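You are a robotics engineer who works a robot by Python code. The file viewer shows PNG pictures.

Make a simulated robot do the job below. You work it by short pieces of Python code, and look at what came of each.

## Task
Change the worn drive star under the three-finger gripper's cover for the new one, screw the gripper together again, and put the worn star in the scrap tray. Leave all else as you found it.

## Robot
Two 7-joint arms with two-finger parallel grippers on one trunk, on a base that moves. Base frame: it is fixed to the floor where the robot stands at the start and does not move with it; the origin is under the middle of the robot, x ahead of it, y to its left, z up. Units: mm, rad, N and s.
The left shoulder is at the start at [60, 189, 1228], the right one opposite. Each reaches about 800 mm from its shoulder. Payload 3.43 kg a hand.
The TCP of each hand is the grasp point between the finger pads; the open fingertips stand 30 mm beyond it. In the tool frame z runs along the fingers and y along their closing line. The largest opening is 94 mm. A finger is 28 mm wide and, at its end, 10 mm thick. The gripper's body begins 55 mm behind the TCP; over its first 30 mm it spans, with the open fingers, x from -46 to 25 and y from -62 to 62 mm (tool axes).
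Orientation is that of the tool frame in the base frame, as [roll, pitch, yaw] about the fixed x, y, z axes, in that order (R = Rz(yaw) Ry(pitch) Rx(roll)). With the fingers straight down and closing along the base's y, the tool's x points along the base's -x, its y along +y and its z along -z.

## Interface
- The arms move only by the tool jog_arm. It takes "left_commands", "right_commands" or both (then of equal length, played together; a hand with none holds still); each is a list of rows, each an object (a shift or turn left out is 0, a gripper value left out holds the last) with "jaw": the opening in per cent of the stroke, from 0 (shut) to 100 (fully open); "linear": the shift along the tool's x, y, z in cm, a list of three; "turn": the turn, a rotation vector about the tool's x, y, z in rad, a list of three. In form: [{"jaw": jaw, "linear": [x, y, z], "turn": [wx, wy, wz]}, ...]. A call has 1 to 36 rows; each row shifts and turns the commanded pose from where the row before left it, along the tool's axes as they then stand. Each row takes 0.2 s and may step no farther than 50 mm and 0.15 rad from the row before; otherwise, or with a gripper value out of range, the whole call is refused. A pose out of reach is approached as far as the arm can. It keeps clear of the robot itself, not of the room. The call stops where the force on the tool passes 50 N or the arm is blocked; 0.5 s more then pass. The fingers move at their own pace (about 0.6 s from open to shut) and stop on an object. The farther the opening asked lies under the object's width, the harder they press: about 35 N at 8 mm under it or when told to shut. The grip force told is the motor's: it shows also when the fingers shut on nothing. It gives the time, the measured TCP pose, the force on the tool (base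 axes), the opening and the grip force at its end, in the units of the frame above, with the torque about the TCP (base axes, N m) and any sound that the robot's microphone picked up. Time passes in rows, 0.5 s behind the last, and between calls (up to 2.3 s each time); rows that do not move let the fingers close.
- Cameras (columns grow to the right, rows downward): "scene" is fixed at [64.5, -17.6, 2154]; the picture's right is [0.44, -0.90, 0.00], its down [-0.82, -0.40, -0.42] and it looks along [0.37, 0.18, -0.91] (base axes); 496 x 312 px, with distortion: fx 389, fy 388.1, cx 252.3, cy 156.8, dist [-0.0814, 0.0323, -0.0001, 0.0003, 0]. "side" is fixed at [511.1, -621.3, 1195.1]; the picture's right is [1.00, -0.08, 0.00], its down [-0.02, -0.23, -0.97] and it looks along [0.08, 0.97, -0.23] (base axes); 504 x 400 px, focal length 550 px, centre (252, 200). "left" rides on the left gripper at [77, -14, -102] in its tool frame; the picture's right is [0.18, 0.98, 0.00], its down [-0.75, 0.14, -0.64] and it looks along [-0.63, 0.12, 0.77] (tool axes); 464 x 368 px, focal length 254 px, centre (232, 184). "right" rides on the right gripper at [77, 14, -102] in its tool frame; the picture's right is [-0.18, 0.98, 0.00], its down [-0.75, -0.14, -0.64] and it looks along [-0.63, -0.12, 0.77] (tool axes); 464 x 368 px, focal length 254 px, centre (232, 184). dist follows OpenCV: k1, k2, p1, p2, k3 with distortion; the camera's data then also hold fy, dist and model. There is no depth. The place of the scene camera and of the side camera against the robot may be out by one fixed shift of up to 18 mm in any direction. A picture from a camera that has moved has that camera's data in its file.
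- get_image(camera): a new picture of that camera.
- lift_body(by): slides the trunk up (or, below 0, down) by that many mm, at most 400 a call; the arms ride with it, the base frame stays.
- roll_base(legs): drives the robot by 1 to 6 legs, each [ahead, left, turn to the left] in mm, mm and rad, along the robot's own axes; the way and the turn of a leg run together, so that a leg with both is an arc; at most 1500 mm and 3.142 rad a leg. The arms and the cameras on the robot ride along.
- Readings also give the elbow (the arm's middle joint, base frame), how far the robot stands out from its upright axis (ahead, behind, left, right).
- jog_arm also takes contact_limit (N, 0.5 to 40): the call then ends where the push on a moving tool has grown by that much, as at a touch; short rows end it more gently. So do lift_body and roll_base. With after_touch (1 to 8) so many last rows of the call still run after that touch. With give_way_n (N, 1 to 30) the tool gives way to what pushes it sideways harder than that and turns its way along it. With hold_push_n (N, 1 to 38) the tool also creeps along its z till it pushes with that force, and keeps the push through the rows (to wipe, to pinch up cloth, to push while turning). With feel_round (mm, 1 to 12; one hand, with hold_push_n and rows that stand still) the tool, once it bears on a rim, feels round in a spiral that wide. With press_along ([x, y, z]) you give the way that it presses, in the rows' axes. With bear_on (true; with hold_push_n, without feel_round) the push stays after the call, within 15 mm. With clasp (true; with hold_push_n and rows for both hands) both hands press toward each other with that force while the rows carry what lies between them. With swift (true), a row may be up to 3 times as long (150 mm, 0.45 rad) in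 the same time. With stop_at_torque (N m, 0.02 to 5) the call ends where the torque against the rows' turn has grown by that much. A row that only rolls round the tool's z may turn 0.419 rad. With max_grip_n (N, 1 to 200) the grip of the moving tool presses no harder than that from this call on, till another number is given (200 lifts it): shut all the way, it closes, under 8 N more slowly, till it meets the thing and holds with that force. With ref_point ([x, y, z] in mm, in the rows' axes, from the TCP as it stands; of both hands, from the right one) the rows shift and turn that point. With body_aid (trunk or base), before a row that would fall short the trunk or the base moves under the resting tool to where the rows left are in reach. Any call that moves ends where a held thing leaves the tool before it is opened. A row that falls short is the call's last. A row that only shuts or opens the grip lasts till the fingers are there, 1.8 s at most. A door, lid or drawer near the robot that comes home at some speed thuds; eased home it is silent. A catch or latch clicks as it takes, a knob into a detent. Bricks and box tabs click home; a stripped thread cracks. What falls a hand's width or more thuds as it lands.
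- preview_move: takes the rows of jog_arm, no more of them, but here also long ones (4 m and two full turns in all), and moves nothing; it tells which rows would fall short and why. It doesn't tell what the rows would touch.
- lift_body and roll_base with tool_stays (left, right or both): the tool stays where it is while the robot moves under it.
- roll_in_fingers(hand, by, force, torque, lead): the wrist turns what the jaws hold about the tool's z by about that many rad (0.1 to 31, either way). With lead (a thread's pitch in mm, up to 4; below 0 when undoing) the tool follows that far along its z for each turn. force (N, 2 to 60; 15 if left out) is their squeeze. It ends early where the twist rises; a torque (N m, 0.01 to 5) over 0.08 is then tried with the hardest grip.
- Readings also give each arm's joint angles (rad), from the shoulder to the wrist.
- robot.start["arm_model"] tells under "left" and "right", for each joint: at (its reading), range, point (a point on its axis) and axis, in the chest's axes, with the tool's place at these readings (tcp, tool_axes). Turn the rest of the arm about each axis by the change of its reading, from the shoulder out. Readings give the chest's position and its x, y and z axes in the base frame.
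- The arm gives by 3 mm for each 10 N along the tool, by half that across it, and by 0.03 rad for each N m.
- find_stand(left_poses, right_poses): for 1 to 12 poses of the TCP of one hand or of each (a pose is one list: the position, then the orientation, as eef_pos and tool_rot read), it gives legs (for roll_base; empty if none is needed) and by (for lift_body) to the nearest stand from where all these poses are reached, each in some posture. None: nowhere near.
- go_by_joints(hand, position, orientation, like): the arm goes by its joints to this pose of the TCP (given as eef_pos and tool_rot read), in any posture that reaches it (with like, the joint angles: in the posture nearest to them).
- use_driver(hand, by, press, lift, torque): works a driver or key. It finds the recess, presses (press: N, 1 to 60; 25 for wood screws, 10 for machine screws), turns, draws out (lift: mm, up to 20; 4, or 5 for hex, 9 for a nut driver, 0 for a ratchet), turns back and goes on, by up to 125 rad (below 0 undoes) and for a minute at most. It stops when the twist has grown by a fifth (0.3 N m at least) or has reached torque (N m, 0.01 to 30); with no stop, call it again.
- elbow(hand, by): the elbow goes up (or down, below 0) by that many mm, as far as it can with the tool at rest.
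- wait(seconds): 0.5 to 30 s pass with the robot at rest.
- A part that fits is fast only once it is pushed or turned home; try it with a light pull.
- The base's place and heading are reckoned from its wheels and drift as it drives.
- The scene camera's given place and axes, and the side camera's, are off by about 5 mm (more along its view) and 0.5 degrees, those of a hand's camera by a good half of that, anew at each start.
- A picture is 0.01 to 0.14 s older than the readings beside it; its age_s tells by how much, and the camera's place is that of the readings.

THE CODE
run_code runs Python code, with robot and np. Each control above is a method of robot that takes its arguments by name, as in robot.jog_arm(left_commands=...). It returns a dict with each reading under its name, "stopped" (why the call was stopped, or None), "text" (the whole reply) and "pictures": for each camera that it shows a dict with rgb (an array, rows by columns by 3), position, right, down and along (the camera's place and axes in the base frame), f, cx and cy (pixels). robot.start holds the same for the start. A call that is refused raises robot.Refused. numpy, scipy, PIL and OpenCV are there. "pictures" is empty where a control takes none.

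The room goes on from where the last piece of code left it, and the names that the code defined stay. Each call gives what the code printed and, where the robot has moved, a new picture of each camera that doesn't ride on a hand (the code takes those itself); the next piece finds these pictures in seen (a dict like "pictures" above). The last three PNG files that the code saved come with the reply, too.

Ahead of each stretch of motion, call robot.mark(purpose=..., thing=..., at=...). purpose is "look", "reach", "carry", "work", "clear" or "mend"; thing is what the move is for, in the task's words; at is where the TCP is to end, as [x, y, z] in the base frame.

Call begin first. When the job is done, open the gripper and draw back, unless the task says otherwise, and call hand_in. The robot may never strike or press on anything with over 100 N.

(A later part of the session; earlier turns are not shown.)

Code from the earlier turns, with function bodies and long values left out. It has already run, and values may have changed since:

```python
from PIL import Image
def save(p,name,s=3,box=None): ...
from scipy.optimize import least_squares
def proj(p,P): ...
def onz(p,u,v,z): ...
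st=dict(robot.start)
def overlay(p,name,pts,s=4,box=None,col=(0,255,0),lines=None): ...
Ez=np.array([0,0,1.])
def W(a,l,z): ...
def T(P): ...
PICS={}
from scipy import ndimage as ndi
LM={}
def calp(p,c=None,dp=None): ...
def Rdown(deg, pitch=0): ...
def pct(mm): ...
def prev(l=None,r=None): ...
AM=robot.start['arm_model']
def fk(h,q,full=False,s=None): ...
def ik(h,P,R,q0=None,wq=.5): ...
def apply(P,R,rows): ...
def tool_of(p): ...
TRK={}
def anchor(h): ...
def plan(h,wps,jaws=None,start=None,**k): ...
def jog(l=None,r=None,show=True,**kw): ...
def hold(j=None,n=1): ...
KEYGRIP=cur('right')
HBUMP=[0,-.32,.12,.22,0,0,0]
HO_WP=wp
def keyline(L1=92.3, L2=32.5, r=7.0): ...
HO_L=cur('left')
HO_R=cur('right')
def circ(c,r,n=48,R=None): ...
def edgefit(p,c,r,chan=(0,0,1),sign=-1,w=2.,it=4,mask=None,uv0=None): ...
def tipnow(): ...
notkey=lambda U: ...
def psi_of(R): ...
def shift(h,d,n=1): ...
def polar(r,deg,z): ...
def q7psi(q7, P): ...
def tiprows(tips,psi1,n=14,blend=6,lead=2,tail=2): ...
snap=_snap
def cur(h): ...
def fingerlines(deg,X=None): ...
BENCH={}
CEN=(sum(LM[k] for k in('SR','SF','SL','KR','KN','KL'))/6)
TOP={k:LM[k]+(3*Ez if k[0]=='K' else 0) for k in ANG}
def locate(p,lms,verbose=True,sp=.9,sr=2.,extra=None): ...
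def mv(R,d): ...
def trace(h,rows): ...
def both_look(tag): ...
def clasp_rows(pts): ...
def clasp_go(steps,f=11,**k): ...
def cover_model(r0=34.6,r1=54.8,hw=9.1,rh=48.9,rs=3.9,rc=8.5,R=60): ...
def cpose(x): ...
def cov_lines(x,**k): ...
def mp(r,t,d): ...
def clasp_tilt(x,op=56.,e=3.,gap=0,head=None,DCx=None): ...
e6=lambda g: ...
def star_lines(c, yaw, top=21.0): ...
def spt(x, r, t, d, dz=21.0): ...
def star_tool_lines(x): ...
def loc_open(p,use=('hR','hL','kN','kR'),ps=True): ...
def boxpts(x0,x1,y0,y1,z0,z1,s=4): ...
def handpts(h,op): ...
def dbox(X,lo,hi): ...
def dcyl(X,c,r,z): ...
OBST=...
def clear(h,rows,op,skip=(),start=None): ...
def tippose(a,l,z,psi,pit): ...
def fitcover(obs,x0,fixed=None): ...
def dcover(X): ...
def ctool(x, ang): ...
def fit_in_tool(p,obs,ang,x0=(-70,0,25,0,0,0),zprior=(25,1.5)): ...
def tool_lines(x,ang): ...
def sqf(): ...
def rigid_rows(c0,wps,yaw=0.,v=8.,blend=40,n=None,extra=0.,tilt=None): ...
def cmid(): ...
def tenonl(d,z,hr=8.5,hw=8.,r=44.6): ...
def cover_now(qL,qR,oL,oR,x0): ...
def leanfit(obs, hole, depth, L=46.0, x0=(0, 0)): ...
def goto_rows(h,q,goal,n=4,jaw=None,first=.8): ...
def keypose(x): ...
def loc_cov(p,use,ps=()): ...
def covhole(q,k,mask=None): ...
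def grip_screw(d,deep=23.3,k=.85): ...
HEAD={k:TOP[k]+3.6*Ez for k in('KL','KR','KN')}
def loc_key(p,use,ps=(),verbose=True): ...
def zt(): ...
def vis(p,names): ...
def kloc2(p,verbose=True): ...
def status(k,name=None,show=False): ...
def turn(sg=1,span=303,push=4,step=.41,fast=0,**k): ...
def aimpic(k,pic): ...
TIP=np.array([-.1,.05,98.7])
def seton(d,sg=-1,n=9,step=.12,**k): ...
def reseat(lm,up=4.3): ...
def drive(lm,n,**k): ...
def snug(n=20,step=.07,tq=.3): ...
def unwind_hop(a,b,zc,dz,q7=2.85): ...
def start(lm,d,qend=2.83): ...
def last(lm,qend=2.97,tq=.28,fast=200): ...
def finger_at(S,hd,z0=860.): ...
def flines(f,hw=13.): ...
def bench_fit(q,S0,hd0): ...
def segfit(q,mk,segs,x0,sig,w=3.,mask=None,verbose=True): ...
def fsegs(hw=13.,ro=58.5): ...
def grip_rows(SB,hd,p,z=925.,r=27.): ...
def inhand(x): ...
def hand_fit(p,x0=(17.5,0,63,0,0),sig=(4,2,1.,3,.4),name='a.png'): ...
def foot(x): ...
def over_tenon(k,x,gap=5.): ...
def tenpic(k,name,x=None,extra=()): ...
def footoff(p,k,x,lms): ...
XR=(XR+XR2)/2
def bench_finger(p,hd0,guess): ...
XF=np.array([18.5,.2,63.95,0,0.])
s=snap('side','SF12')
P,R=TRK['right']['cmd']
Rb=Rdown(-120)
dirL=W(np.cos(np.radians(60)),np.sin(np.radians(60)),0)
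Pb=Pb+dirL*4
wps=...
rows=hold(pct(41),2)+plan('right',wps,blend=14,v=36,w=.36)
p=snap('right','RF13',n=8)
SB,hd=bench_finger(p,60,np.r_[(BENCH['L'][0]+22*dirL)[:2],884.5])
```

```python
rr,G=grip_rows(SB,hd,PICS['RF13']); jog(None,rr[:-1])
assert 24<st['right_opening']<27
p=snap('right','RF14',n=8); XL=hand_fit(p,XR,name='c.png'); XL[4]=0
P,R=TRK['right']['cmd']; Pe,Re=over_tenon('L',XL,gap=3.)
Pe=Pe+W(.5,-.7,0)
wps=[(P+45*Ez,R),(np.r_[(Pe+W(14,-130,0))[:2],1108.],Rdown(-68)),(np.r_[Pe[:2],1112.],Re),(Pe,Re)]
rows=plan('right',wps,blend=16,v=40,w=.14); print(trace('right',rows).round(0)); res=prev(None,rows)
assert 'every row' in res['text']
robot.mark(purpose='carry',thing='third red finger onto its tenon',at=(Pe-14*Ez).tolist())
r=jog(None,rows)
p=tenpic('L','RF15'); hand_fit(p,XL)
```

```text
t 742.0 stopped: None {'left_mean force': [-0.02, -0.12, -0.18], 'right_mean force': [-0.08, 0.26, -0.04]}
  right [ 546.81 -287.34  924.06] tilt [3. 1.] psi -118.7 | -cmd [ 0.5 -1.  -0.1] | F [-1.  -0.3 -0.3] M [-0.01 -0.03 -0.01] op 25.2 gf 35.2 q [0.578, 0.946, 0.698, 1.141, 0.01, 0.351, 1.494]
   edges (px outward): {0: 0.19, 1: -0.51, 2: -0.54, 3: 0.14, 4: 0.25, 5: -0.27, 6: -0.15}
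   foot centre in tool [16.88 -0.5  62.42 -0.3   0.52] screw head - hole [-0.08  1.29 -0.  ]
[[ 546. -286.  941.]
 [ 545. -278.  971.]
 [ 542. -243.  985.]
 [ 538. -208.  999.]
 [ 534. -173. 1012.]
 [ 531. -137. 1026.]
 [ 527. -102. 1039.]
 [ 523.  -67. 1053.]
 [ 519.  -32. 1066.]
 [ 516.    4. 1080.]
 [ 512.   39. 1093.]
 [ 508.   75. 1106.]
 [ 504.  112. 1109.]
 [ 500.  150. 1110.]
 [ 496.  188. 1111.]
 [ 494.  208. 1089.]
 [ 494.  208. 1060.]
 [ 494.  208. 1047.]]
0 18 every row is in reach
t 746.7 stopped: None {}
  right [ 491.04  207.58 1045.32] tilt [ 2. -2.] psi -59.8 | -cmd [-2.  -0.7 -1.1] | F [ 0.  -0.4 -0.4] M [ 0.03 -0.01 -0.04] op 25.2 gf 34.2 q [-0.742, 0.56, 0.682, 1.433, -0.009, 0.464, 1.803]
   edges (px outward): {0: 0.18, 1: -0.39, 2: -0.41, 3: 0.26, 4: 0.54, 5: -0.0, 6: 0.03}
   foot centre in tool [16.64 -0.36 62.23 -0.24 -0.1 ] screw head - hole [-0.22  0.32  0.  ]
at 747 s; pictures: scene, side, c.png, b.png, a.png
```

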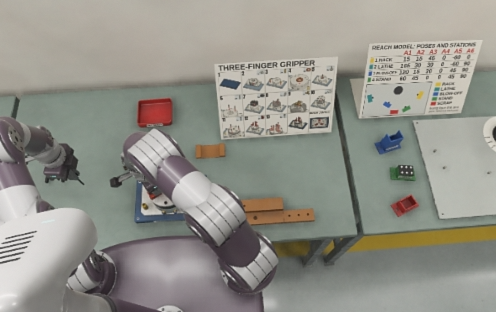

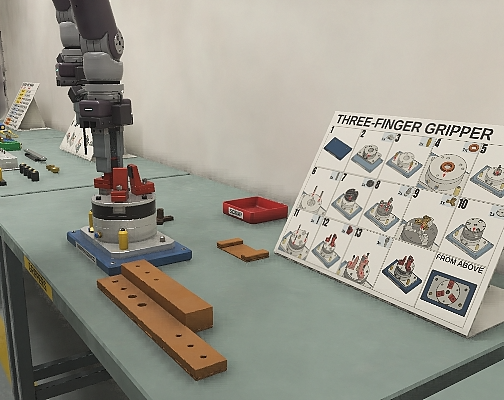

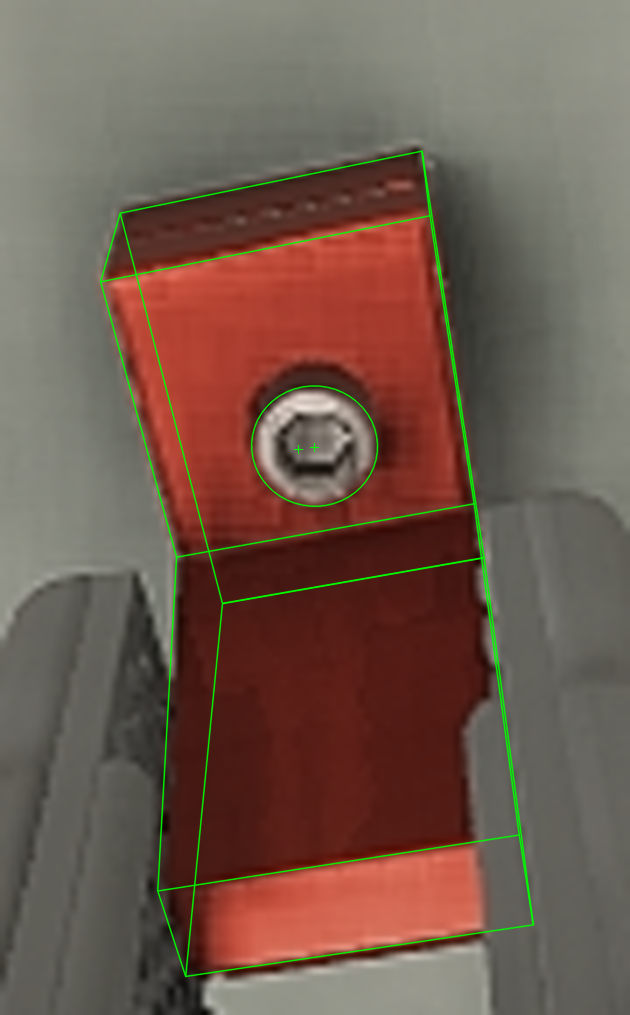

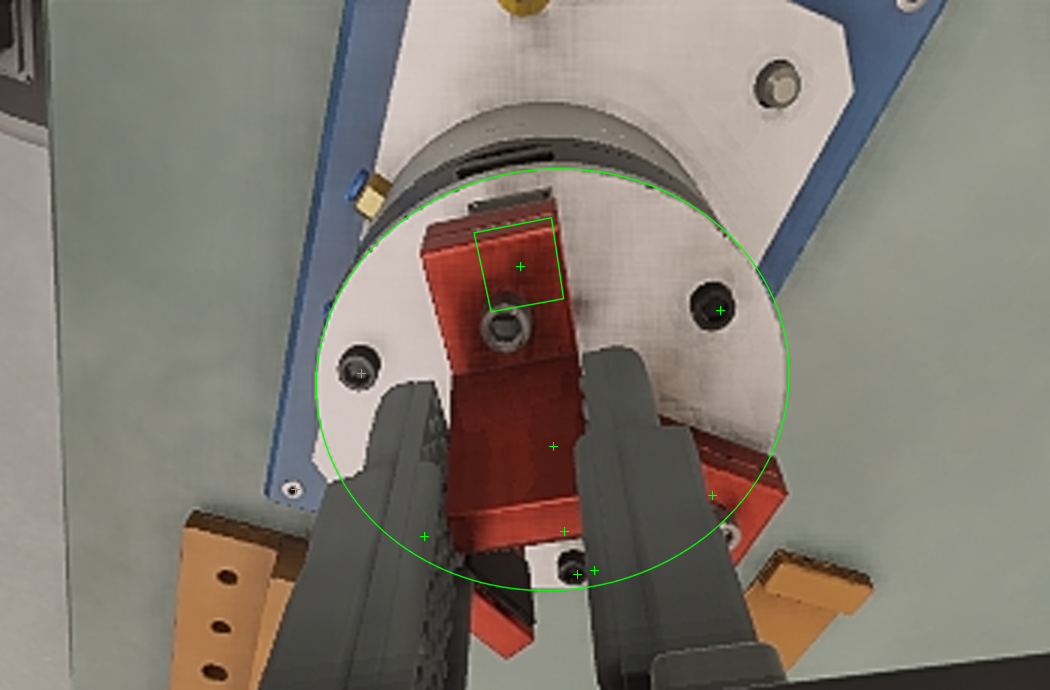

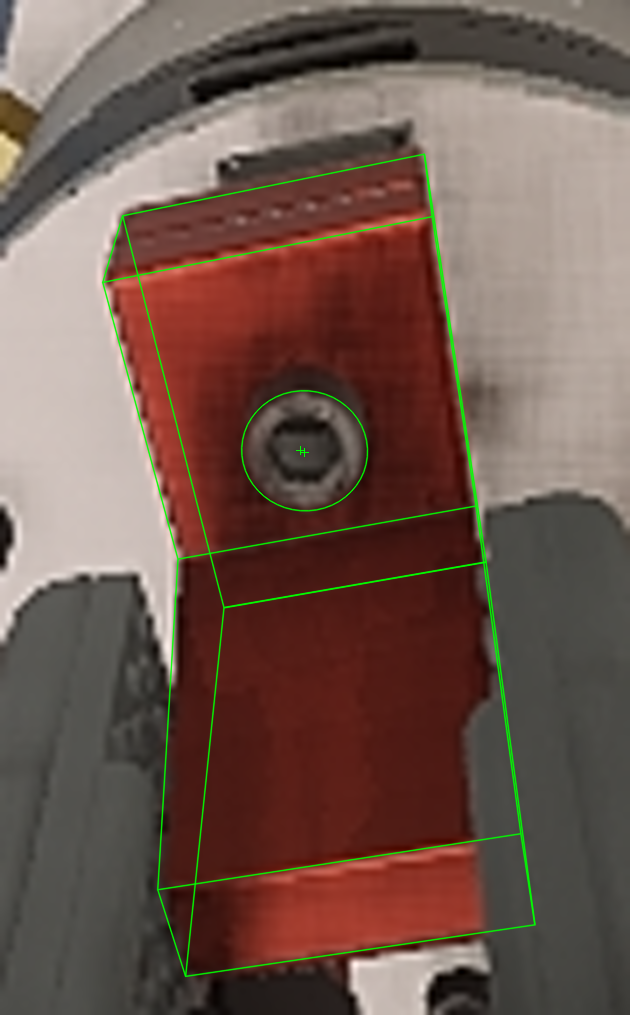

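```python
XL=np.array([16.72,-.35,62.3,-.25,0.])
q,d,yaw=footoff(PICS['RF15'],'L',XL,['KN','KL','p1'])
overlay(q,'a.png',[LM[s] for s in('KL','KN','KR','p1','p3','nL')],4,(130,0,380,210),lines=[circ(TOP[s]-dz*Ez,5) for s in('KL','KN','KR') for dz in(0,6)]+[circ(np.r_[CEN[:2],967.8],60,120),tenonl(120,979.4),tenonl(120,967.8)])
print(T(cur('right')[0]-TRK['right']['cmd'][0]),T(q['tool'][0]-TRK['right']['cmd'][0]))
```

```text
locate [ 0.86  0.21 -0.49 -1.17 -1.11 -0.37] res {'KN': 0.1, 'KL': 0.1, 'p1': 0.2}
   foot - seat [-1.42 -1.94 12.84] yaw 0.47 tilt [3. 0.] | located-cur [ 0.38 -0.26  0.84]
[-1.99 -0.68 -1.13] [-1.6  -0.94 -0.29]
at 747 s; pictures: a.png
```

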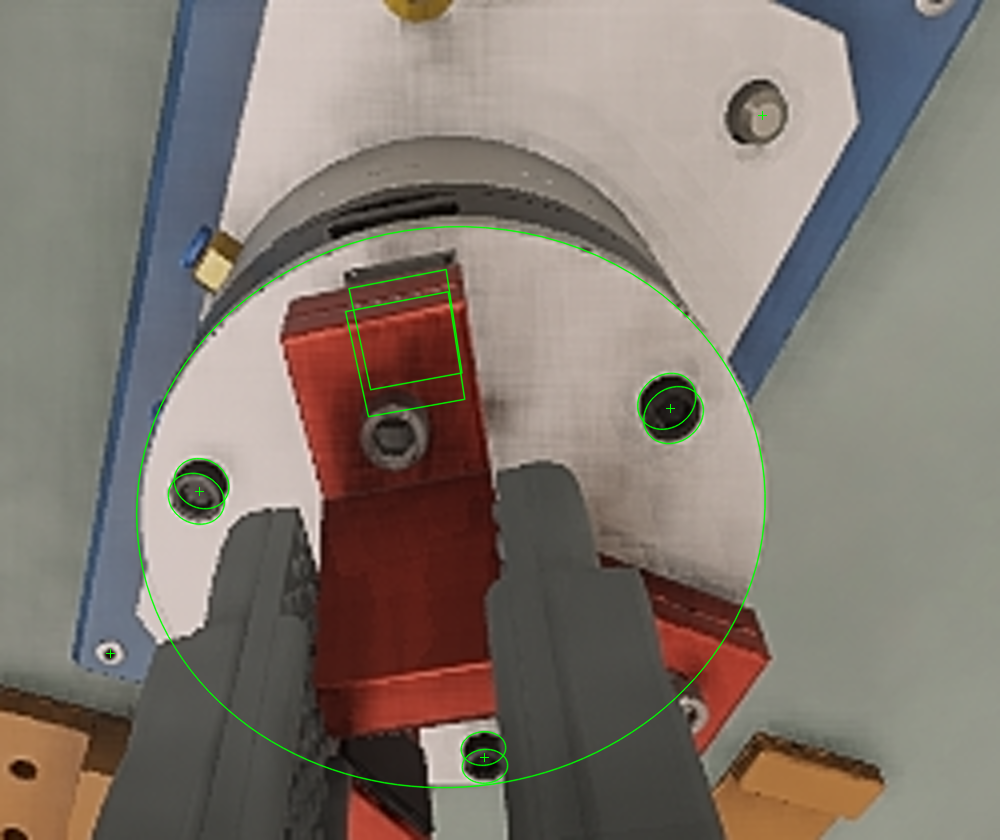

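```python
r=jog(None,shift('right',W(.35,1.65,-2.2)))
p=snap('right','RF16',n=8); q,d,yaw=footoff(p,'L',XL,['KN','KL','p1'])
e=d[:2]-np.array([-.15,.25])
if np.linalg.norm(e)<.9:
    r=jog(None,shift('right',W(-.6*e[0],-.6*e[1],-1.5))+shift('right',W(0,0,-10.8),4),contact_limit=5)
    p=snap('right','RF17',n=8); q,d,yaw=footoff(p,'L',XL,['KN','KL','p1'])
s=snap('side','SF17'); save(s,'b.png',8,(80,130,170,230))
```

```text
t 747.1 stopped: None {}
  right [ 491.89  210.21 1044.22] tilt [ 3. -2.] psi -59.7 | -cmd [-1.2  0.2 -0. ] | F [ 0.6  0.  -1.6] M [-0.   -0.01  0.01] op 25.2 gf 35.1 q [-0.745, 0.571, 0.679, 1.424, -0.009, 0.464, 1.806]
locate [-0.01  1.1   0.38  0.04  1.5  -1.77] res {'KN': 0.1, 'KL': 0.2, 'p1': 0.1}
   foot - seat [-1.3  -1.05 10.83] yaw 0.50 tilt [ 3. -1.] | located-cur [-0.32 -1.9  -0.06]
at 747 s; pictures: scene, side, b.png
```

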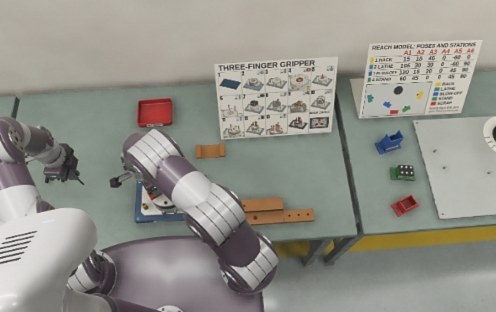

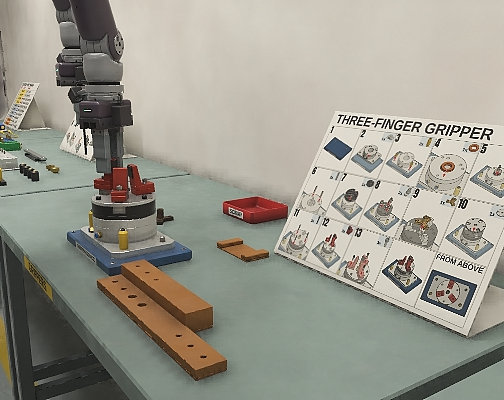

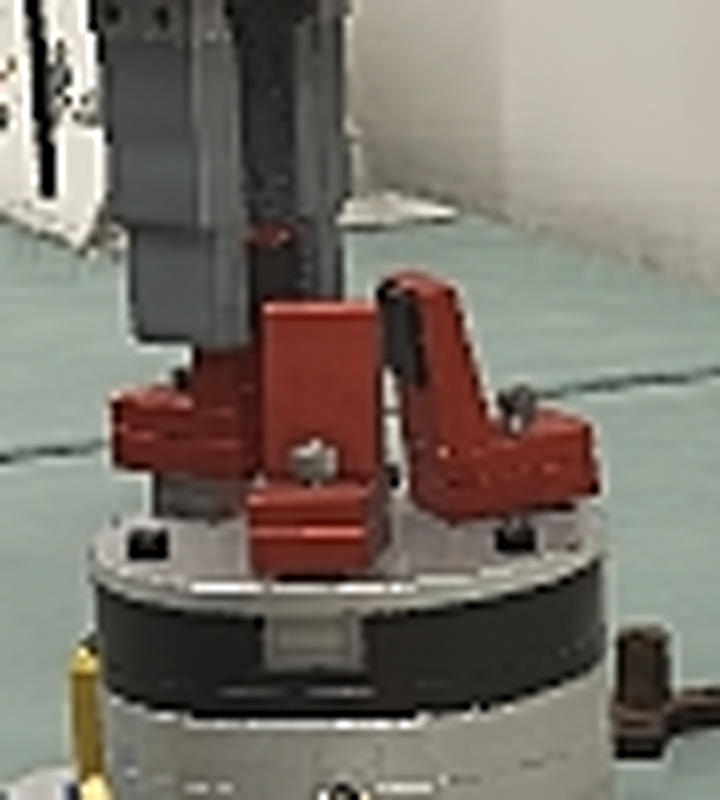

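```python
r=jog(None,shift('right',W(.95,1.05,-.3)))
p=snap('right','RF16',n=8); q,d,yaw=footoff(p,'L',XL,['KN','KL','p1'])
e=d[:2]-np.array([-.15,.25])
if np.linalg.norm(e)<1.:
    r=jog(None,shift('right',W(-.7*e[0],-.7*e[1],-1.2))+shift('right',W(0,0,-10.8),4),contact_limit=5)
    p=snap('right','RF17',n=8); q,d,yaw=footoff(p,'L',XL,['KN','KL','p1'])
s=snap('side','SF17'); save(s,'b.png',8,(80,130,170,230))
```

```text
t 747.6 stopped: None {}
  right [ 493.23  211.36 1044.04] tilt [ 3. -2.] psi -59.8 | -cmd [-0.7  0.3  0.1] | F [ 0.3 -0.2 -1.4] M [0.02 0.01 0.04] op 25.2 gf 35.1 q [-0.745, 0.576, 0.677, 1.417, -0.009, 0.469, 1.806]
locate [-1.37  0.11  1.57  1.09  1.74 -1.11] res {'KN': 0.4, 'KL': 0.2, 'p1': 0.1}
   foot - seat [-0.64  0.32  9.56] yaw 0.35 tilt [ 4. -2.] | located-cur [-1.12 -1.63 -1.12]
t 748.7 stopped: stopped in row 3 (right hand): the force on the tool changed by as much as was asked; the commanded pose now lies on the row's line, as far along as the tool got {'stopped in row 3 (right hand)': "the force on the tool changed by as much as was asked; the commanded pose now lies on the row's line, as far along as the tool got"}
  right [ 493.41  212.24 1042.82] tilt [ 3. -2.] psi -59.8 | -cmd [0. 0. 0.] | F [ 0.3 -0.7 -0.6] M [-0.03 -0.02 -0.02] op 25.2 gf 35.1 q [-0.745, 0.579, 0.677, 1.415, -0.009, 0.466, 1.806]
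locate [-0.49  0.44  1.13 -0.62 -0.41  0.15] res {'KN': 0.1, 'KL': 0.0, 'p1': 0.1}
   foot - seat [0.16 1.24 9.49] yaw 0.49 tilt [4. 0.] | located-cur [-0.46 -1.73 -0.  ]
at 749 s; pictures: scene, side, b.png
```

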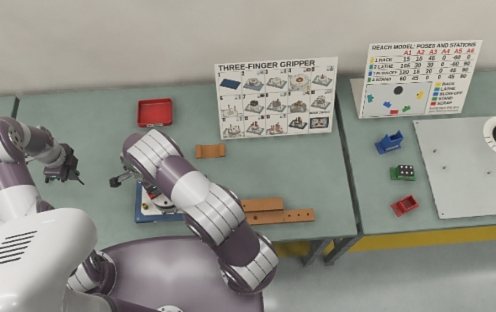

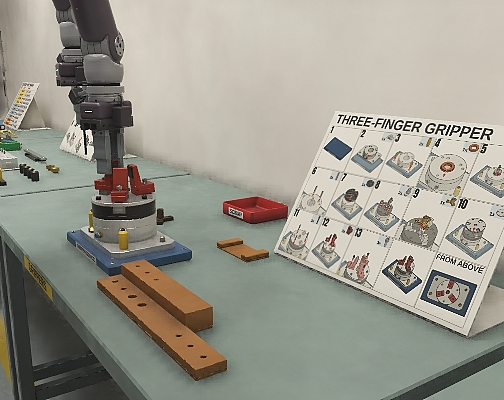

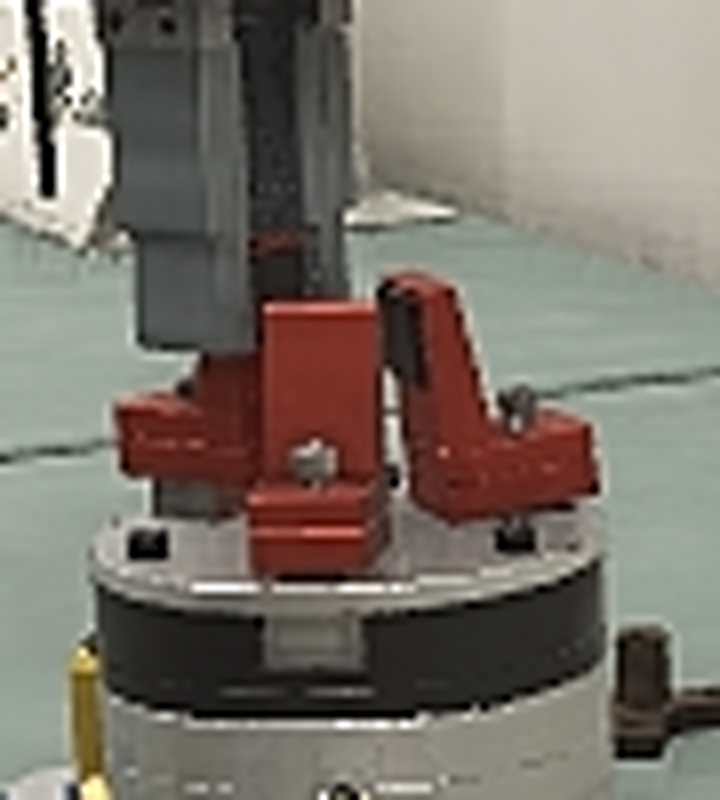

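```python
r=jog(None,shift('right',W(-.45,-1.45,0),3)+hold(None,5),hold_push_n=4)
p=snap('right','RF18',n=8); q,d,yaw=footoff(p,'L',XL,['KN','KL','p1'])
s=snap('side','SF18'); save(s,'b.png',8,(80,130,170,230))
```

```text
t 750.5 stopped: None {'left_mean force': [0.08, -0.11, -0.18], 'right_mean force': [-0.14, -0.21, 0.36]}
  right [ 492.95  209.97 1033.32] tilt [2. 1.] psi -59.7 | -cmd [0. 0. 0.] | F [-0.3 -0.5  4.3] M [ 0.04  0.02 -0.02] op 25.2 gf 34.7 q [-0.744, 0.6, 0.684, 1.405, -0.003, 0.449, 1.799]
locate [-0.39  1.15 -0.82 -1.1  -0.81 -1.51] res {'KN': 0.2, 'KL': 0.1, 'p1': 0.2}
   foot - seat [-0.31  0.44  1.03] yaw 0.52 tilt [4. 2.] | located-cur [-0.44 -0.35  1.01]
at 751 s; pictures: scene, side, b.png
```

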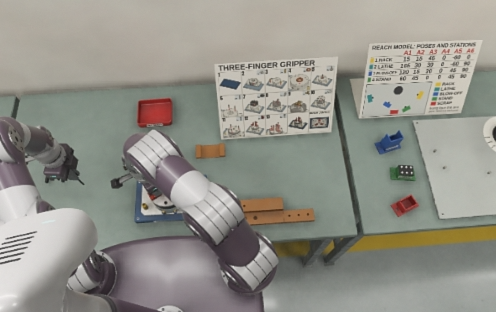

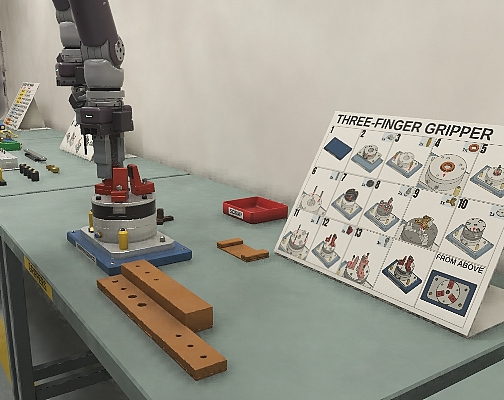

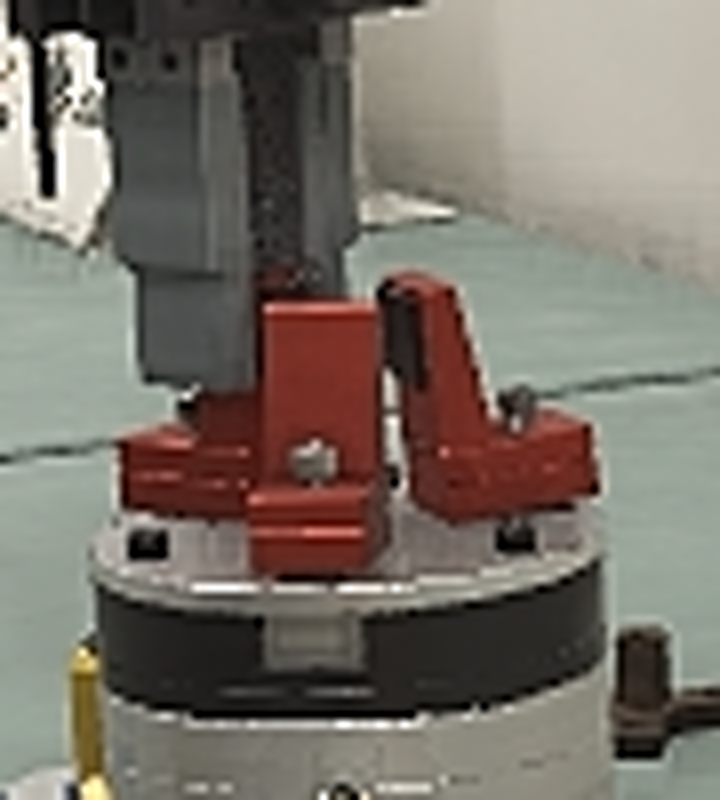

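```python
for k in('R3','R4','R5','R6'):
    s=PICS[k]['st']; print(k,T(np.array(s['right_eef_pos'])).round(1),s['right_joint angles'],T(np.array(s['right_elbow'])).round(0),np.array(s['chest position']).round(0))
s=PICS['L3']['st']; print(s['left_joint angles'])
print(T(HO_L[0]),psi_of(HO_L[1]),T(HO_R[0]),T(HO_R[1].T) if 0 else np.array([T(HO_R[1][:,i]) for i in range(3)]).round(2),HBUMP,T(KEYGRIP[0]),psi_of(KEYGRIP[1]))
print([T(w[0]).round(0) for w in HO_WP]); print(list(OBST))
print(robot.start['arm_model']['right'])
```

```text
R3 [668.9  64.4 899.8] [-0.262, 1.316, 0.382, 0.853, -0.009, 0.586, 1.89] [ 492.   18. 1311.] [  60.  176. 1327.]
R4 [659.6  64.1 965.4] [-0.265, 1.061, 0.452, 1.047, 0.005, 0.579, 1.887] [ 487.   16. 1381.] [  60.  176. 1327.]
R5 [ 598.9   72.6 1024. ] [-0.084, 0.944, 1.346, 0.958, -0.515, -1.665, -0.054] [ 420.  -43. 1301.] [  61.  175. 1333.]
R6 [ 489.9 -109.4 1101.4] [0.152, 0.604, 0.096, 2.292, -0.028, 0.148, -0.895] [ 417.  -95. 1567.] [  59.  175. 1339.]
[-0.497, 0.806, 0.101, 1.436, -0.003, 0.796, -0.469]
[ 619.1    87.43 1097.63] -55.12972152122942 [ 598.24   71.62 1023.14] [[ 0.    0.   -1.  ]
 [-0.57  0.82  0.  ]
 [ 0.82  0.57  0.  ]] [0, -0.32, 0.12, 0.22, 0, 0, 0] [670.92  64.04 901.57] -92.60752466120044
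[array([666.,  55., 965.]), array([669.,  49., 968.]), array([671.,  44., 972.]), array([670.,  42., 976.]), array([669.,  43., 981.]), array([667.,  46., 986.]), array([664.,  50., 991.]), array([660.,  55., 995.]), array([ 655.,   61., 1000.]), array([ 649.,   67., 1004.]), array([ 640.,   71., 1009.]), array([ 629.,   74., 1014.]), array([ 616.,   74., 1019.]), array([ 599.,   71., 1025.])]
['bench', 'body', 'tenons', 'blue', 'flange', 'rest', 'rack', 'key', 'worn', 'poster']
{'at': [-0.08796, -0.03159, 0.68993, 2.12337, -0.00017, 0.35971, 0.08796], 'range': [[-2.25147, 2.25147], [-0.31416, 2.70526], [-0.45379, 1.65806], [0.03491, 2.56563], [-2.86234, 2.86234], [-2.00713, 0.95993], [-3.00197, 3.00197]], 'point': [[58.6, -190.0, -99.7], [58.5, -190.1, 0.3], [53.3, -190.7, 159.0], [177.3, -179.9, 263.5], [240.0, -174.3, 194.8], [304.7, -168.4, 22.7], [304.8, -168.4, -47.3]], 'axis': [[0.0012, 0.001, -1.0], [-0.0878, 0.9961, 0.0009], [-0.0878, 0.9961, 0.0009], [-0.0878, 0.9961, 0.0009], [0.3519, 0.0319, -0.9355], [-0.0879, 0.9961, 0.0009], [0.0013, 0.001, -1.0]], 'slides': [False, False, False, False, False, False, False], 'tcp': [305.0, -168.2, -182.3], 'tool_axes': [[-1.0, -0.0001, -0.0013], [-0.0001, 1.0, 0.001], [0.0013, 0.001, -1.0]]}
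at 751 s; pictures: none, as the robot has not moved
```

```python
P,R=TRK['right']['cmd']
RW=(HO_R[0]-135*HO_R[1][:,2]+22*Ez,HO_R[1])
wps=[(P+30*Ez,R),(P+56*Ez+W(0,-10,0),Rdown(-56)),(W(505,70,1100),Rdown(-8,18)),(W(505,5,1075),Rdown(22,55)),RW]
rr=hold(pct(41),2)+plan('right',wps,jaws=[(2.2,pct(22))],blend=16,v=36,w=.145)
print(trace('right',rr).round(0)); 
for k in 'FLR': HEAD['S'+k]=TOP['S'+k]+4*Ez
anchor('left')
ll=hold(None,6)+tiprows([polar(80,112,1014),HEAD['SL']+12*Ez,HEAD['SL']+4.5*Ez],q7psi(2.85,TOP['SL']),n=14,lead=1,tail=2,blend=10)
print(trace('left',ll).round(0))
res=prev(ll,rr); clear('right',rr,30,skip=('key',))
```

```text
[[ 493.  210. 1033.]
 [ 493.  210. 1033.]
 [ 493.  210. 1049.]
 [ 493.  204. 1078.]
 [ 494.  185. 1091.]
 [ 496.  164. 1092.]
 [ 498.  144. 1094.]
 [ 500.  123. 1096.]
 [ 502.  103. 1097.]
 [ 504.   82. 1099.]
 [ 505.   65. 1098.]
 [ 505.   54. 1094.]
 [ 505.   43. 1090.]
 [ 505.   32. 1085.]
 [ 505.   21. 1081.]
 [ 505.   10. 1077.]
 [ 503.    4. 1071.]
 [ 499.    1. 1065.]
 [ 495.   -1. 1058.]
 [ 492.   -3. 1052.]
 [ 489.   -5. 1047.]
 [ 487.   -6. 1045.]]
[[ 520.  442. 1113.]
 [ 520.  442. 1113.]
 [ 520.  442. 1113.]
 [ 520.  442. 1113.]
 [ 520.  442. 1113.]
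 [ 520.  442. 1113.]
 [ 518.  435. 1113.]
 [ 515.  423. 1113.]
 [ 512.  408. 1113.]
 [ 508.  394. 1113.]
 [ 505.  379. 1113.]
 [ 501.  364. 1113.]
 [ 498.  350. 1113.]
 [ 495.  335. 1113.]
 [ 491.  321. 1113.]
 [ 488.  306. 1113.]
 [ 484.  292. 1113.]
 [ 481.  277. 1113.]
 [ 478.  262. 1113.]
 [ 479.  248. 1111.]
 [ 482.  233. 1109.]
 [ 484.  224. 1106.]
 [ 484.  224. 1101.]]
23 22 right hand would fall short: row 14, 15, 16, 17, 18, 19, 20, 21, 22, 23 (row 14: joint 2, 7 at its end (1 is at the shoulder); short by 9.0 mm and 0.105 rad; another posture of the arm reaches the last pose; with body_aid the robot looks for a place from which the rows are in reach)
right {('tip', 'tenons'): (22.8, 1)}
at 751 s; pictures: scene, side
```

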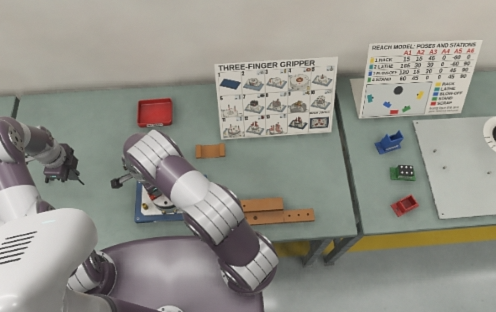

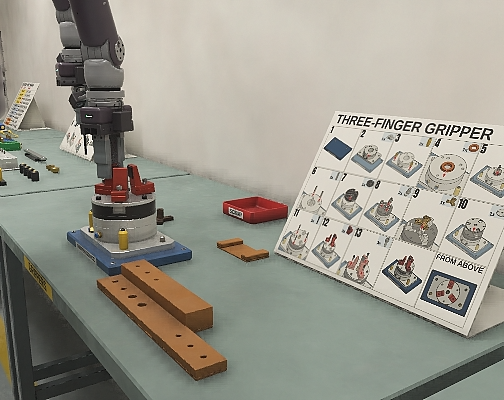

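```python
qHO=np.array(PICS['R5']['st']['right_joint angles'])
RW=(HO_R[0]-110*HO_R[1][:,2]+25*Ez,HO_R[1])
qw,e=ik('right',*RW,qHO); print(qw,e)
P,R=TRK['right']['cmd']; Pu=P+56*Ez
qu,e=ik('right',Pu,R); print(qu,e)
def jpath(h,q0,q1,bump,n=14,late=(4,),pw=2.5):
    out=[]
    for s in np.linspace(0,1,n+1)[1:]:
        ss=np.full(7,s); ss[list(late)]=s**pw
        out.append(fk(h,q0+ss*(q1-q0)+np.array(bump)*np.sin(np.pi*s)))
    return out
for bump in([0,0,0,0,0,0,0],[0.15,-.1,0,.15,0,0.2,0]):
    wp=jpath('right',qu,qw,bump); print(np.array([T(w[0]) for w in wp]).round(0).T)
    rr=hold(pct(41),2)+plan('right',[(P+30*Ez,R),(Pu,R)]+wp,jaws=[(6,pct(22))],blend=12,v=45,w=.3)
    prev(ll,rr); clear('right',rr,30,skip=('key',))
```

```text
[ 0.3   0.72  1.56  1.19 -0.93 -1.78 -0.26] 0.0017287942028859082
[-0.74  0.47  0.64  1.47 -0.    0.56  1.8 ] 0.0001741832903336788
[[ 523.  550.  574.  594.  610.  620.  624.  623.  617.  604.  587.  565.  539.  508.]
 [ 195.  176.  153.  128.  103.   77.   54.   34.   19.    8.    3.    3.    5.    9.]
 [1065. 1044. 1026. 1011.  998.  989.  983.  980.  980.  984.  992. 1005. 1024. 1048.]]
23 15 every row is in reach
right {('tip', 'tenons'): (10.8, 6), ('tip', 'body'): (21.9, 6), ('cam', 'rack'): (24.4, 11)}
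[[ 517.  536.  550.  560.  567.  571.  574.  576.  576.  573.  567.  555.  535.  508.]
 [ 174.  135.   97.   60.   28.   -0.  -22.  -37.  -43.  -42.  -34.  -20.   -5.    9.]
 [1068. 1048. 1029. 1013.  998.  985.  975.  969.  967.  970.  979.  995. 1018. 1048.]]
23 16 every row is in reach
right {('tip', 'tenons'): (22.8, 1)}
at 751 s; pictures: scene, side
```

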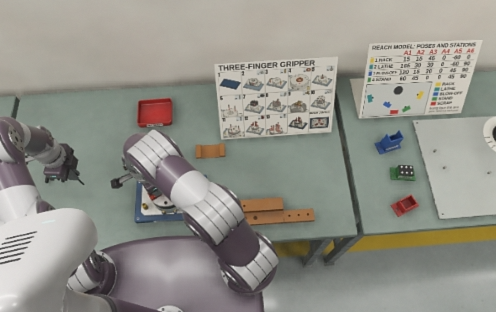

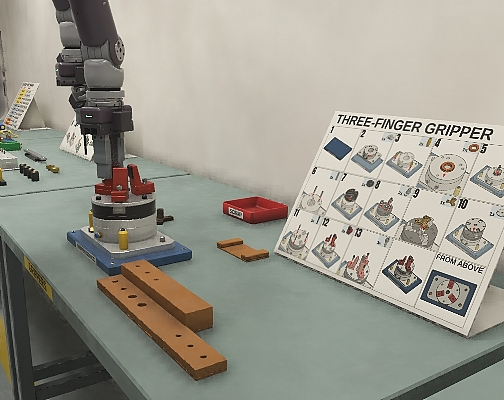

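```python
def wristpath(h,q0,q1,pts,n=14,pw=2.,w6=1.):
    """TCP along the polyline pts while the wrist joints go from q0 to q1"""
    pts=np.array(pts); c=np.r_[0,np.cumsum(np.linalg.norm(np.diff(pts,axis=0),axis=1))]; c/=c[-1]; out=[]; qs=[]; rg=np.array(AM[h]['range'])
    for s in np.linspace(0,1,n+1)[1:]:
        ss=np.full(7,s); ss[4]=s**pw; ss[5]=s**w6; qn=q0+ss*(q1-q0); X=np.array([np.interp(s,c,pts[:,i]) for i in range(3)])
        f=lambda y:np.r_[fk(h,np.r_[y,qn[4:]])[0]-X,(y-qn[:4])*3]
        y=least_squares(f,qn[:4],bounds=(rg[:4,0]+.03,rg[:4,1]-.03)).x; qq=np.r_[y,qn[4:]]; out.append(fk(h,qq)); qs.append(qq)
    return out,np.array(qs)
wp,qs=wristpath('right',qu,qw,[Pu,W(512,120,1095),W(520,50,1075),RW[0]]); print(qs.round(2))
rr=hold(pct(41),2)+plan('right',[(P+30*Ez,R),(Pu,R)]+wp,jaws=[(6,pct(22))],blend=12,v=40,w=.24)
print(trace('right',rr).round(0).T)
OBST.pop('key',None)
OBST['fingers']=lambda X:np.maximum(np.linalg.norm(X[:,:2]-T(CEN)[:2],axis=1)-np.where(X[:,2]>1000,36,61),X[:,2]-1029)
prev(ll,rr); clear('right',rr[4:],30,start=apply(*TRK['right']['cmd'],rr[:4]));
```

```text
[[-0.71  0.38  0.71  1.56 -0.01  0.39  1.65]
 [-0.68  0.3   0.77  1.65 -0.02  0.22  1.5 ]
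 [-0.64  0.23  0.82  1.73 -0.04  0.06  1.36]
 [-0.6   0.17  0.88  1.8  -0.08 -0.11  1.21]
 [-0.55  0.12  0.94  1.85 -0.12 -0.28  1.06]
 [-0.48  0.09  1.    1.89 -0.17 -0.44  0.91]
 [-0.41  0.09  1.07  1.91 -0.23 -0.61  0.77]
 [-0.32  0.09  1.14  1.9  -0.31 -0.78  0.62]
 [-0.23  0.12  1.23  1.87 -0.39 -0.94  0.47]
 [-0.12  0.16  1.31  1.81 -0.48 -1.11  0.32]
 [-0.01  0.22  1.41  1.71 -0.58 -1.28  0.18]
 [ 0.1   0.33  1.5   1.57 -0.68 -1.44  0.03]
 [ 0.21  0.5   1.56  1.39 -0.8  -1.61 -0.12]
 [ 0.3   0.72  1.56  1.19 -0.93 -1.78 -0.26]]
[[ 493.  493.  493.  493.  498.  502.  506.  511.  514.  516.  519.  518.  513.  509.  508.]
 [ 210.  210.  210.  209.  188.  168.  147.  127.  106.   84.   62.   42.   25.   14.    9.]
 [1033. 1033. 1051. 1083. 1091. 1092. 1093. 1094. 1091. 1085. 1078. 1069. 1058. 1051. 1048.]]
23 15 every row is in reach
right {}
at 751 s; pictures: scene, side
```

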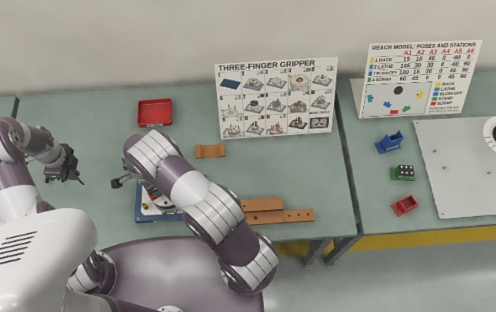

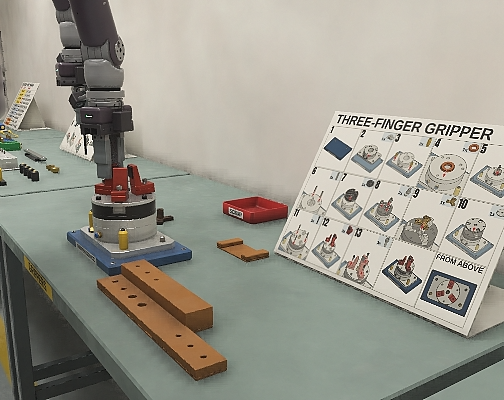

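```python
robot.mark(purpose='reach',thing='key to the left finger\'s screw; right hand lets go and draws back',at=(HEAD['SL']+101*Ez).tolist())
r=jog(ll,rr,swift=True)
def spic(k,pic,hz=4.):
    L=snap('left',pic,n=8); q=calp(L); P,R=tool_of(L); X=TOP[k]+hz*Ez
    a=overlay(q,None,[X],12,(200,60,275,140),lines=[P+(TIP+keyline())@R.T,circ(X,5)])
    S=snap('side'); u,v=proj(calp(S),X)[0].astype(int)
    b=overlay(calp(S),None,[X,tipnow()],12,(u-25,v-58,u+25,v+22))
    Image.fromarray(np.hstack([a,b])).save('a.png')
    overlay(q,'b.png',[LM[l] for l in('p1','p2','p3','p4','KL','KN','KR','hub')],3,(60,0,410,230),lines=sum([fingerlines(a_) for a_ in(0,120,-120)],[]))
    return L
L=spic('SL','Lq0')
```

```text
t 756.8 stopped: None {}
  left [ 484.74  222.12 1102.03] tilt [2. 5.] psi 146.2 | -cmd [ 0.2 -0.7  0.7] | F [ 0.8 -0.2 -0.7] M [ 0.03 -0.01  0.  ] op 4.5 gf 35.3 q [-0.314, 0.351, 0.365, 2.11, -0.016, 0.314, 2.873]
  right [ 506.71    7.83 1046.93] tilt [822. 569.] psi -141.7 | -cmd [-0.6 -0.5 -0.4] | F [-0.1  0.2  1. ] M [0.02 0.01 0.  ] op 21.7 gf 0.1 q [0.307, 0.681, 1.504, 1.319, -0.935, -1.796, -0.29]
at 757 s; pictures: scene, side, a.png, b.png
```

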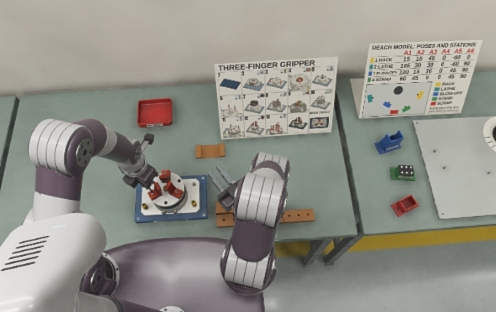

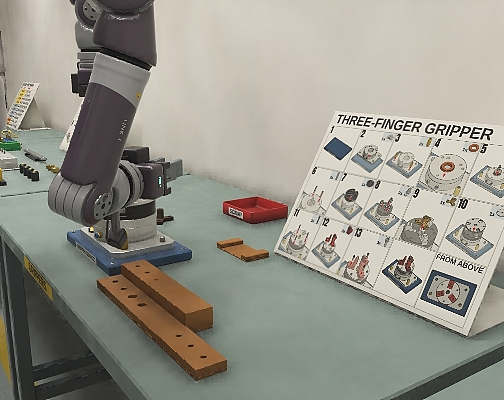

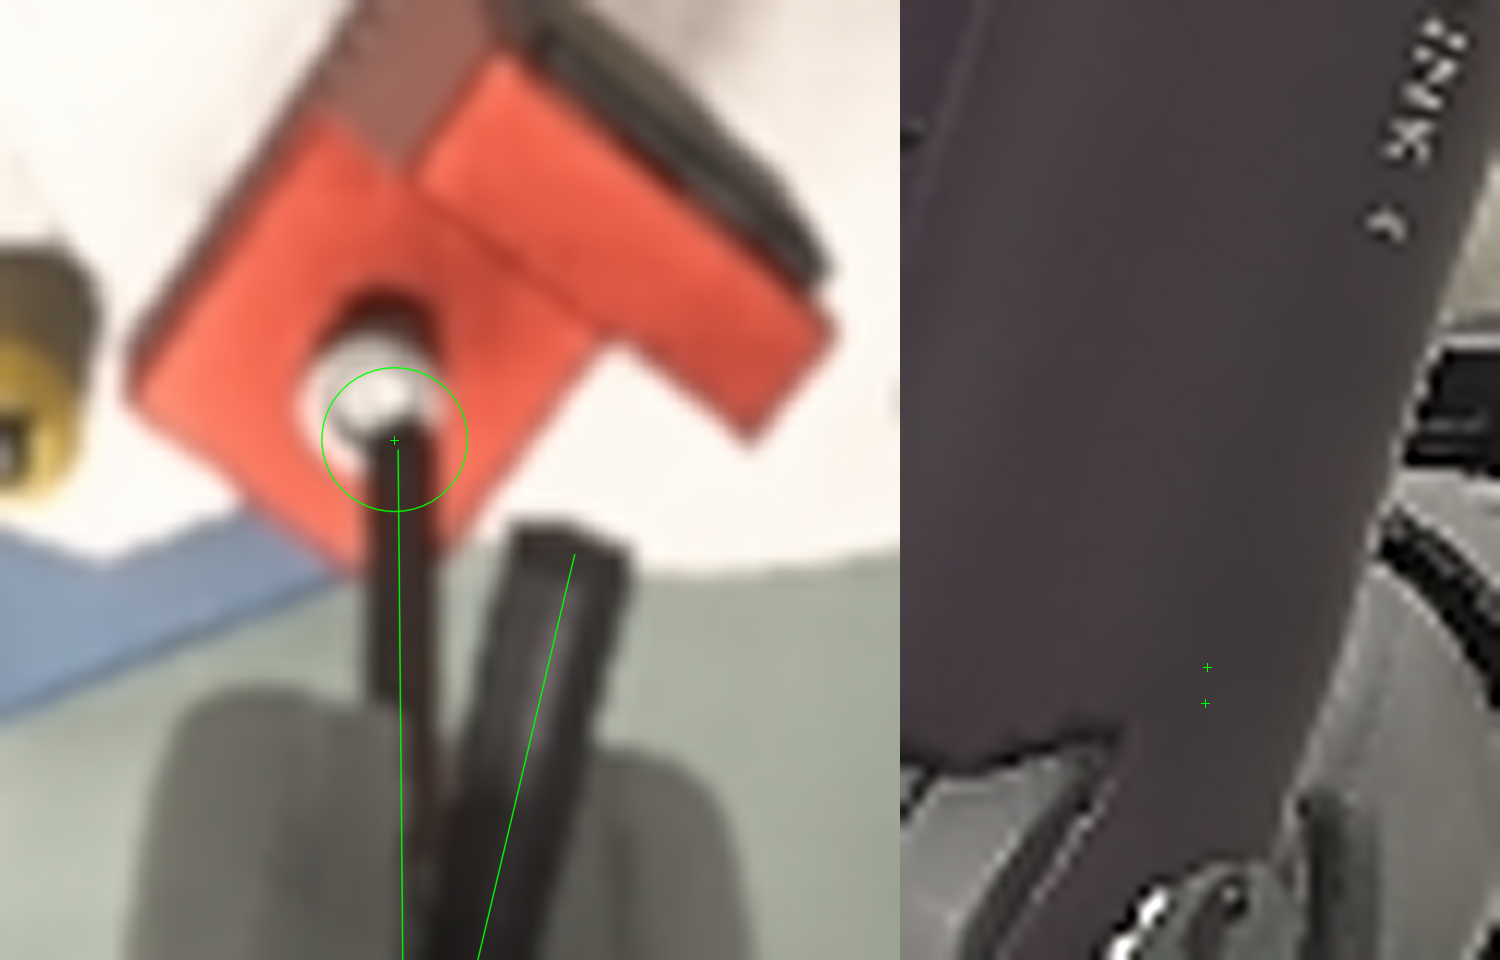

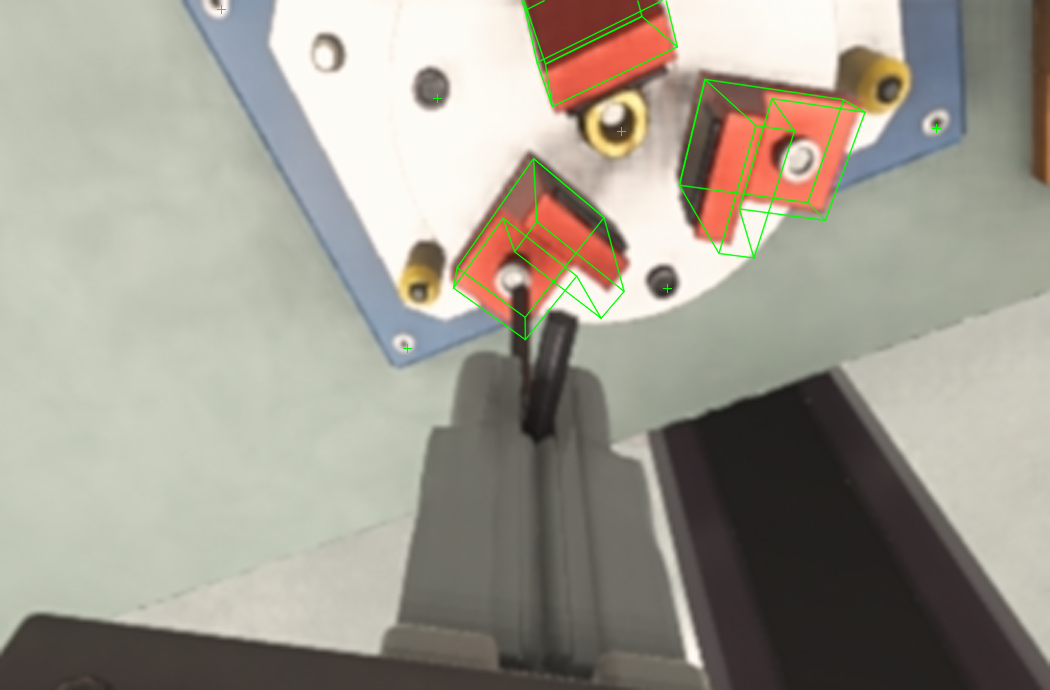

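```python
def visK(p,names):
    q=calp(p); C=q['position']; out=[]
    for l in vis(p,names):
        pts=LM[l]+np.linspace(.005,.6,150)[:,None]*(C-LM[l]); hid=False
        for a_ in(0,120,-120):
            d=T(pts-np.r_[CEN[:2],0]); c,s=np.cos(np.radians(a_)),np.sin(np.radians(a_)); r=c*d[:,0]+s*d[:,1]; t=-s*d[:,0]+c*d[:,1]; m=6.5
            hid|=((np.abs(t)<13+m)&(d[:,2]>966)&(((r>13-m)&(r<34+m)&(d[:,2]<1030))|((r>20-m)&(r<59+m)&(d[:,2]<991)))).any()
        if not hid: out.append(l)
    return out
def loc3(p,verbose=True):
    lms=visK(p,['KL','KN','KR','p1','p2','p3','p4']); q=calp(p); ex={}
    for l in lms:
        if l[0]=='K':
            g=ndi.gaussian_filter(p['rgb'].astype(float).sum(2),3.); u,v=proj(q,LM[l])[0]; iu,iv=int(round(u)),int(round(v))
            sub=g[iv-5:iv+6,iu-5:iu+6]; j,i=np.unravel_index(sub.argmin(),sub.shape)
            ex[l]=edgefit(q,LM[l],5.2,(1,1,1),+1,w=2.5,uv0=(iu-5+i+.5,iv-5+j+.5))[0]
    return locate(p,[l for l in lms if l[0]=='p'],extra=ex,verbose=verbose,sp=1.5)
def shead(q,k,hz):
    X=TOP[k]+hz*Ez; g=ndi.gaussian_filter(q['rgb'][...,2].astype(float),2.5); u,v=proj(q,X)[0]; iu,iv=int(round(u)),int(round(v))
    sub=g[iv-5:iv+4,iu-4:iu+5]; j,i=np.unravel_index(sub.argmax(),sub.shape)
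    uv,dr=edgefit(q,X,4.8,(0,.3,1),-1,w=2.5,mask=notkey,uv0=(iu-4+i+.5,iv-5+j+1.5)); return onz(q,*uv,X[2]),dr
def saim(k,L,hz=4.,name='a.png'):
    q=loc3(L); P,R=q['tool']; Y,dr=shead(q,k,hz); d=T(P+R@TIP-Y)
    print('head-axis',T(Y-TOP[k]).round(2),'dr %.2f'%dr,'tip-head',d.round(2),'tip-axis',T(P+R@TIP-TOP[k]).round(2))
    overlay(q,name,[Y,TOP[k]+hz*Ez],12,(200,60,275,140),lines=[P+(TIP+keyline())@R.T,circ(Y,5)]); return d
d=saim('SL',PICS['Lq0'])
p=snap('right','RW0'); overlay(calp(p),'b.png',[HEAD['S'+k] for k in 'FLR']+[tipnow()],2)
```

```text
locate [ 1.61  1.17  1.68  0.74 -0.09  1.47] res {'p1': 0.2, 'KL': 0.1, 'KN': 0.3}
head-axis [ 0.24 -0.1   4.  ] dr -0.03 tip-head [-1.12 -1.44  6.06] tip-axis [-0.88 -1.54 10.06]
at 757 s; pictures: a.png, b.png
```

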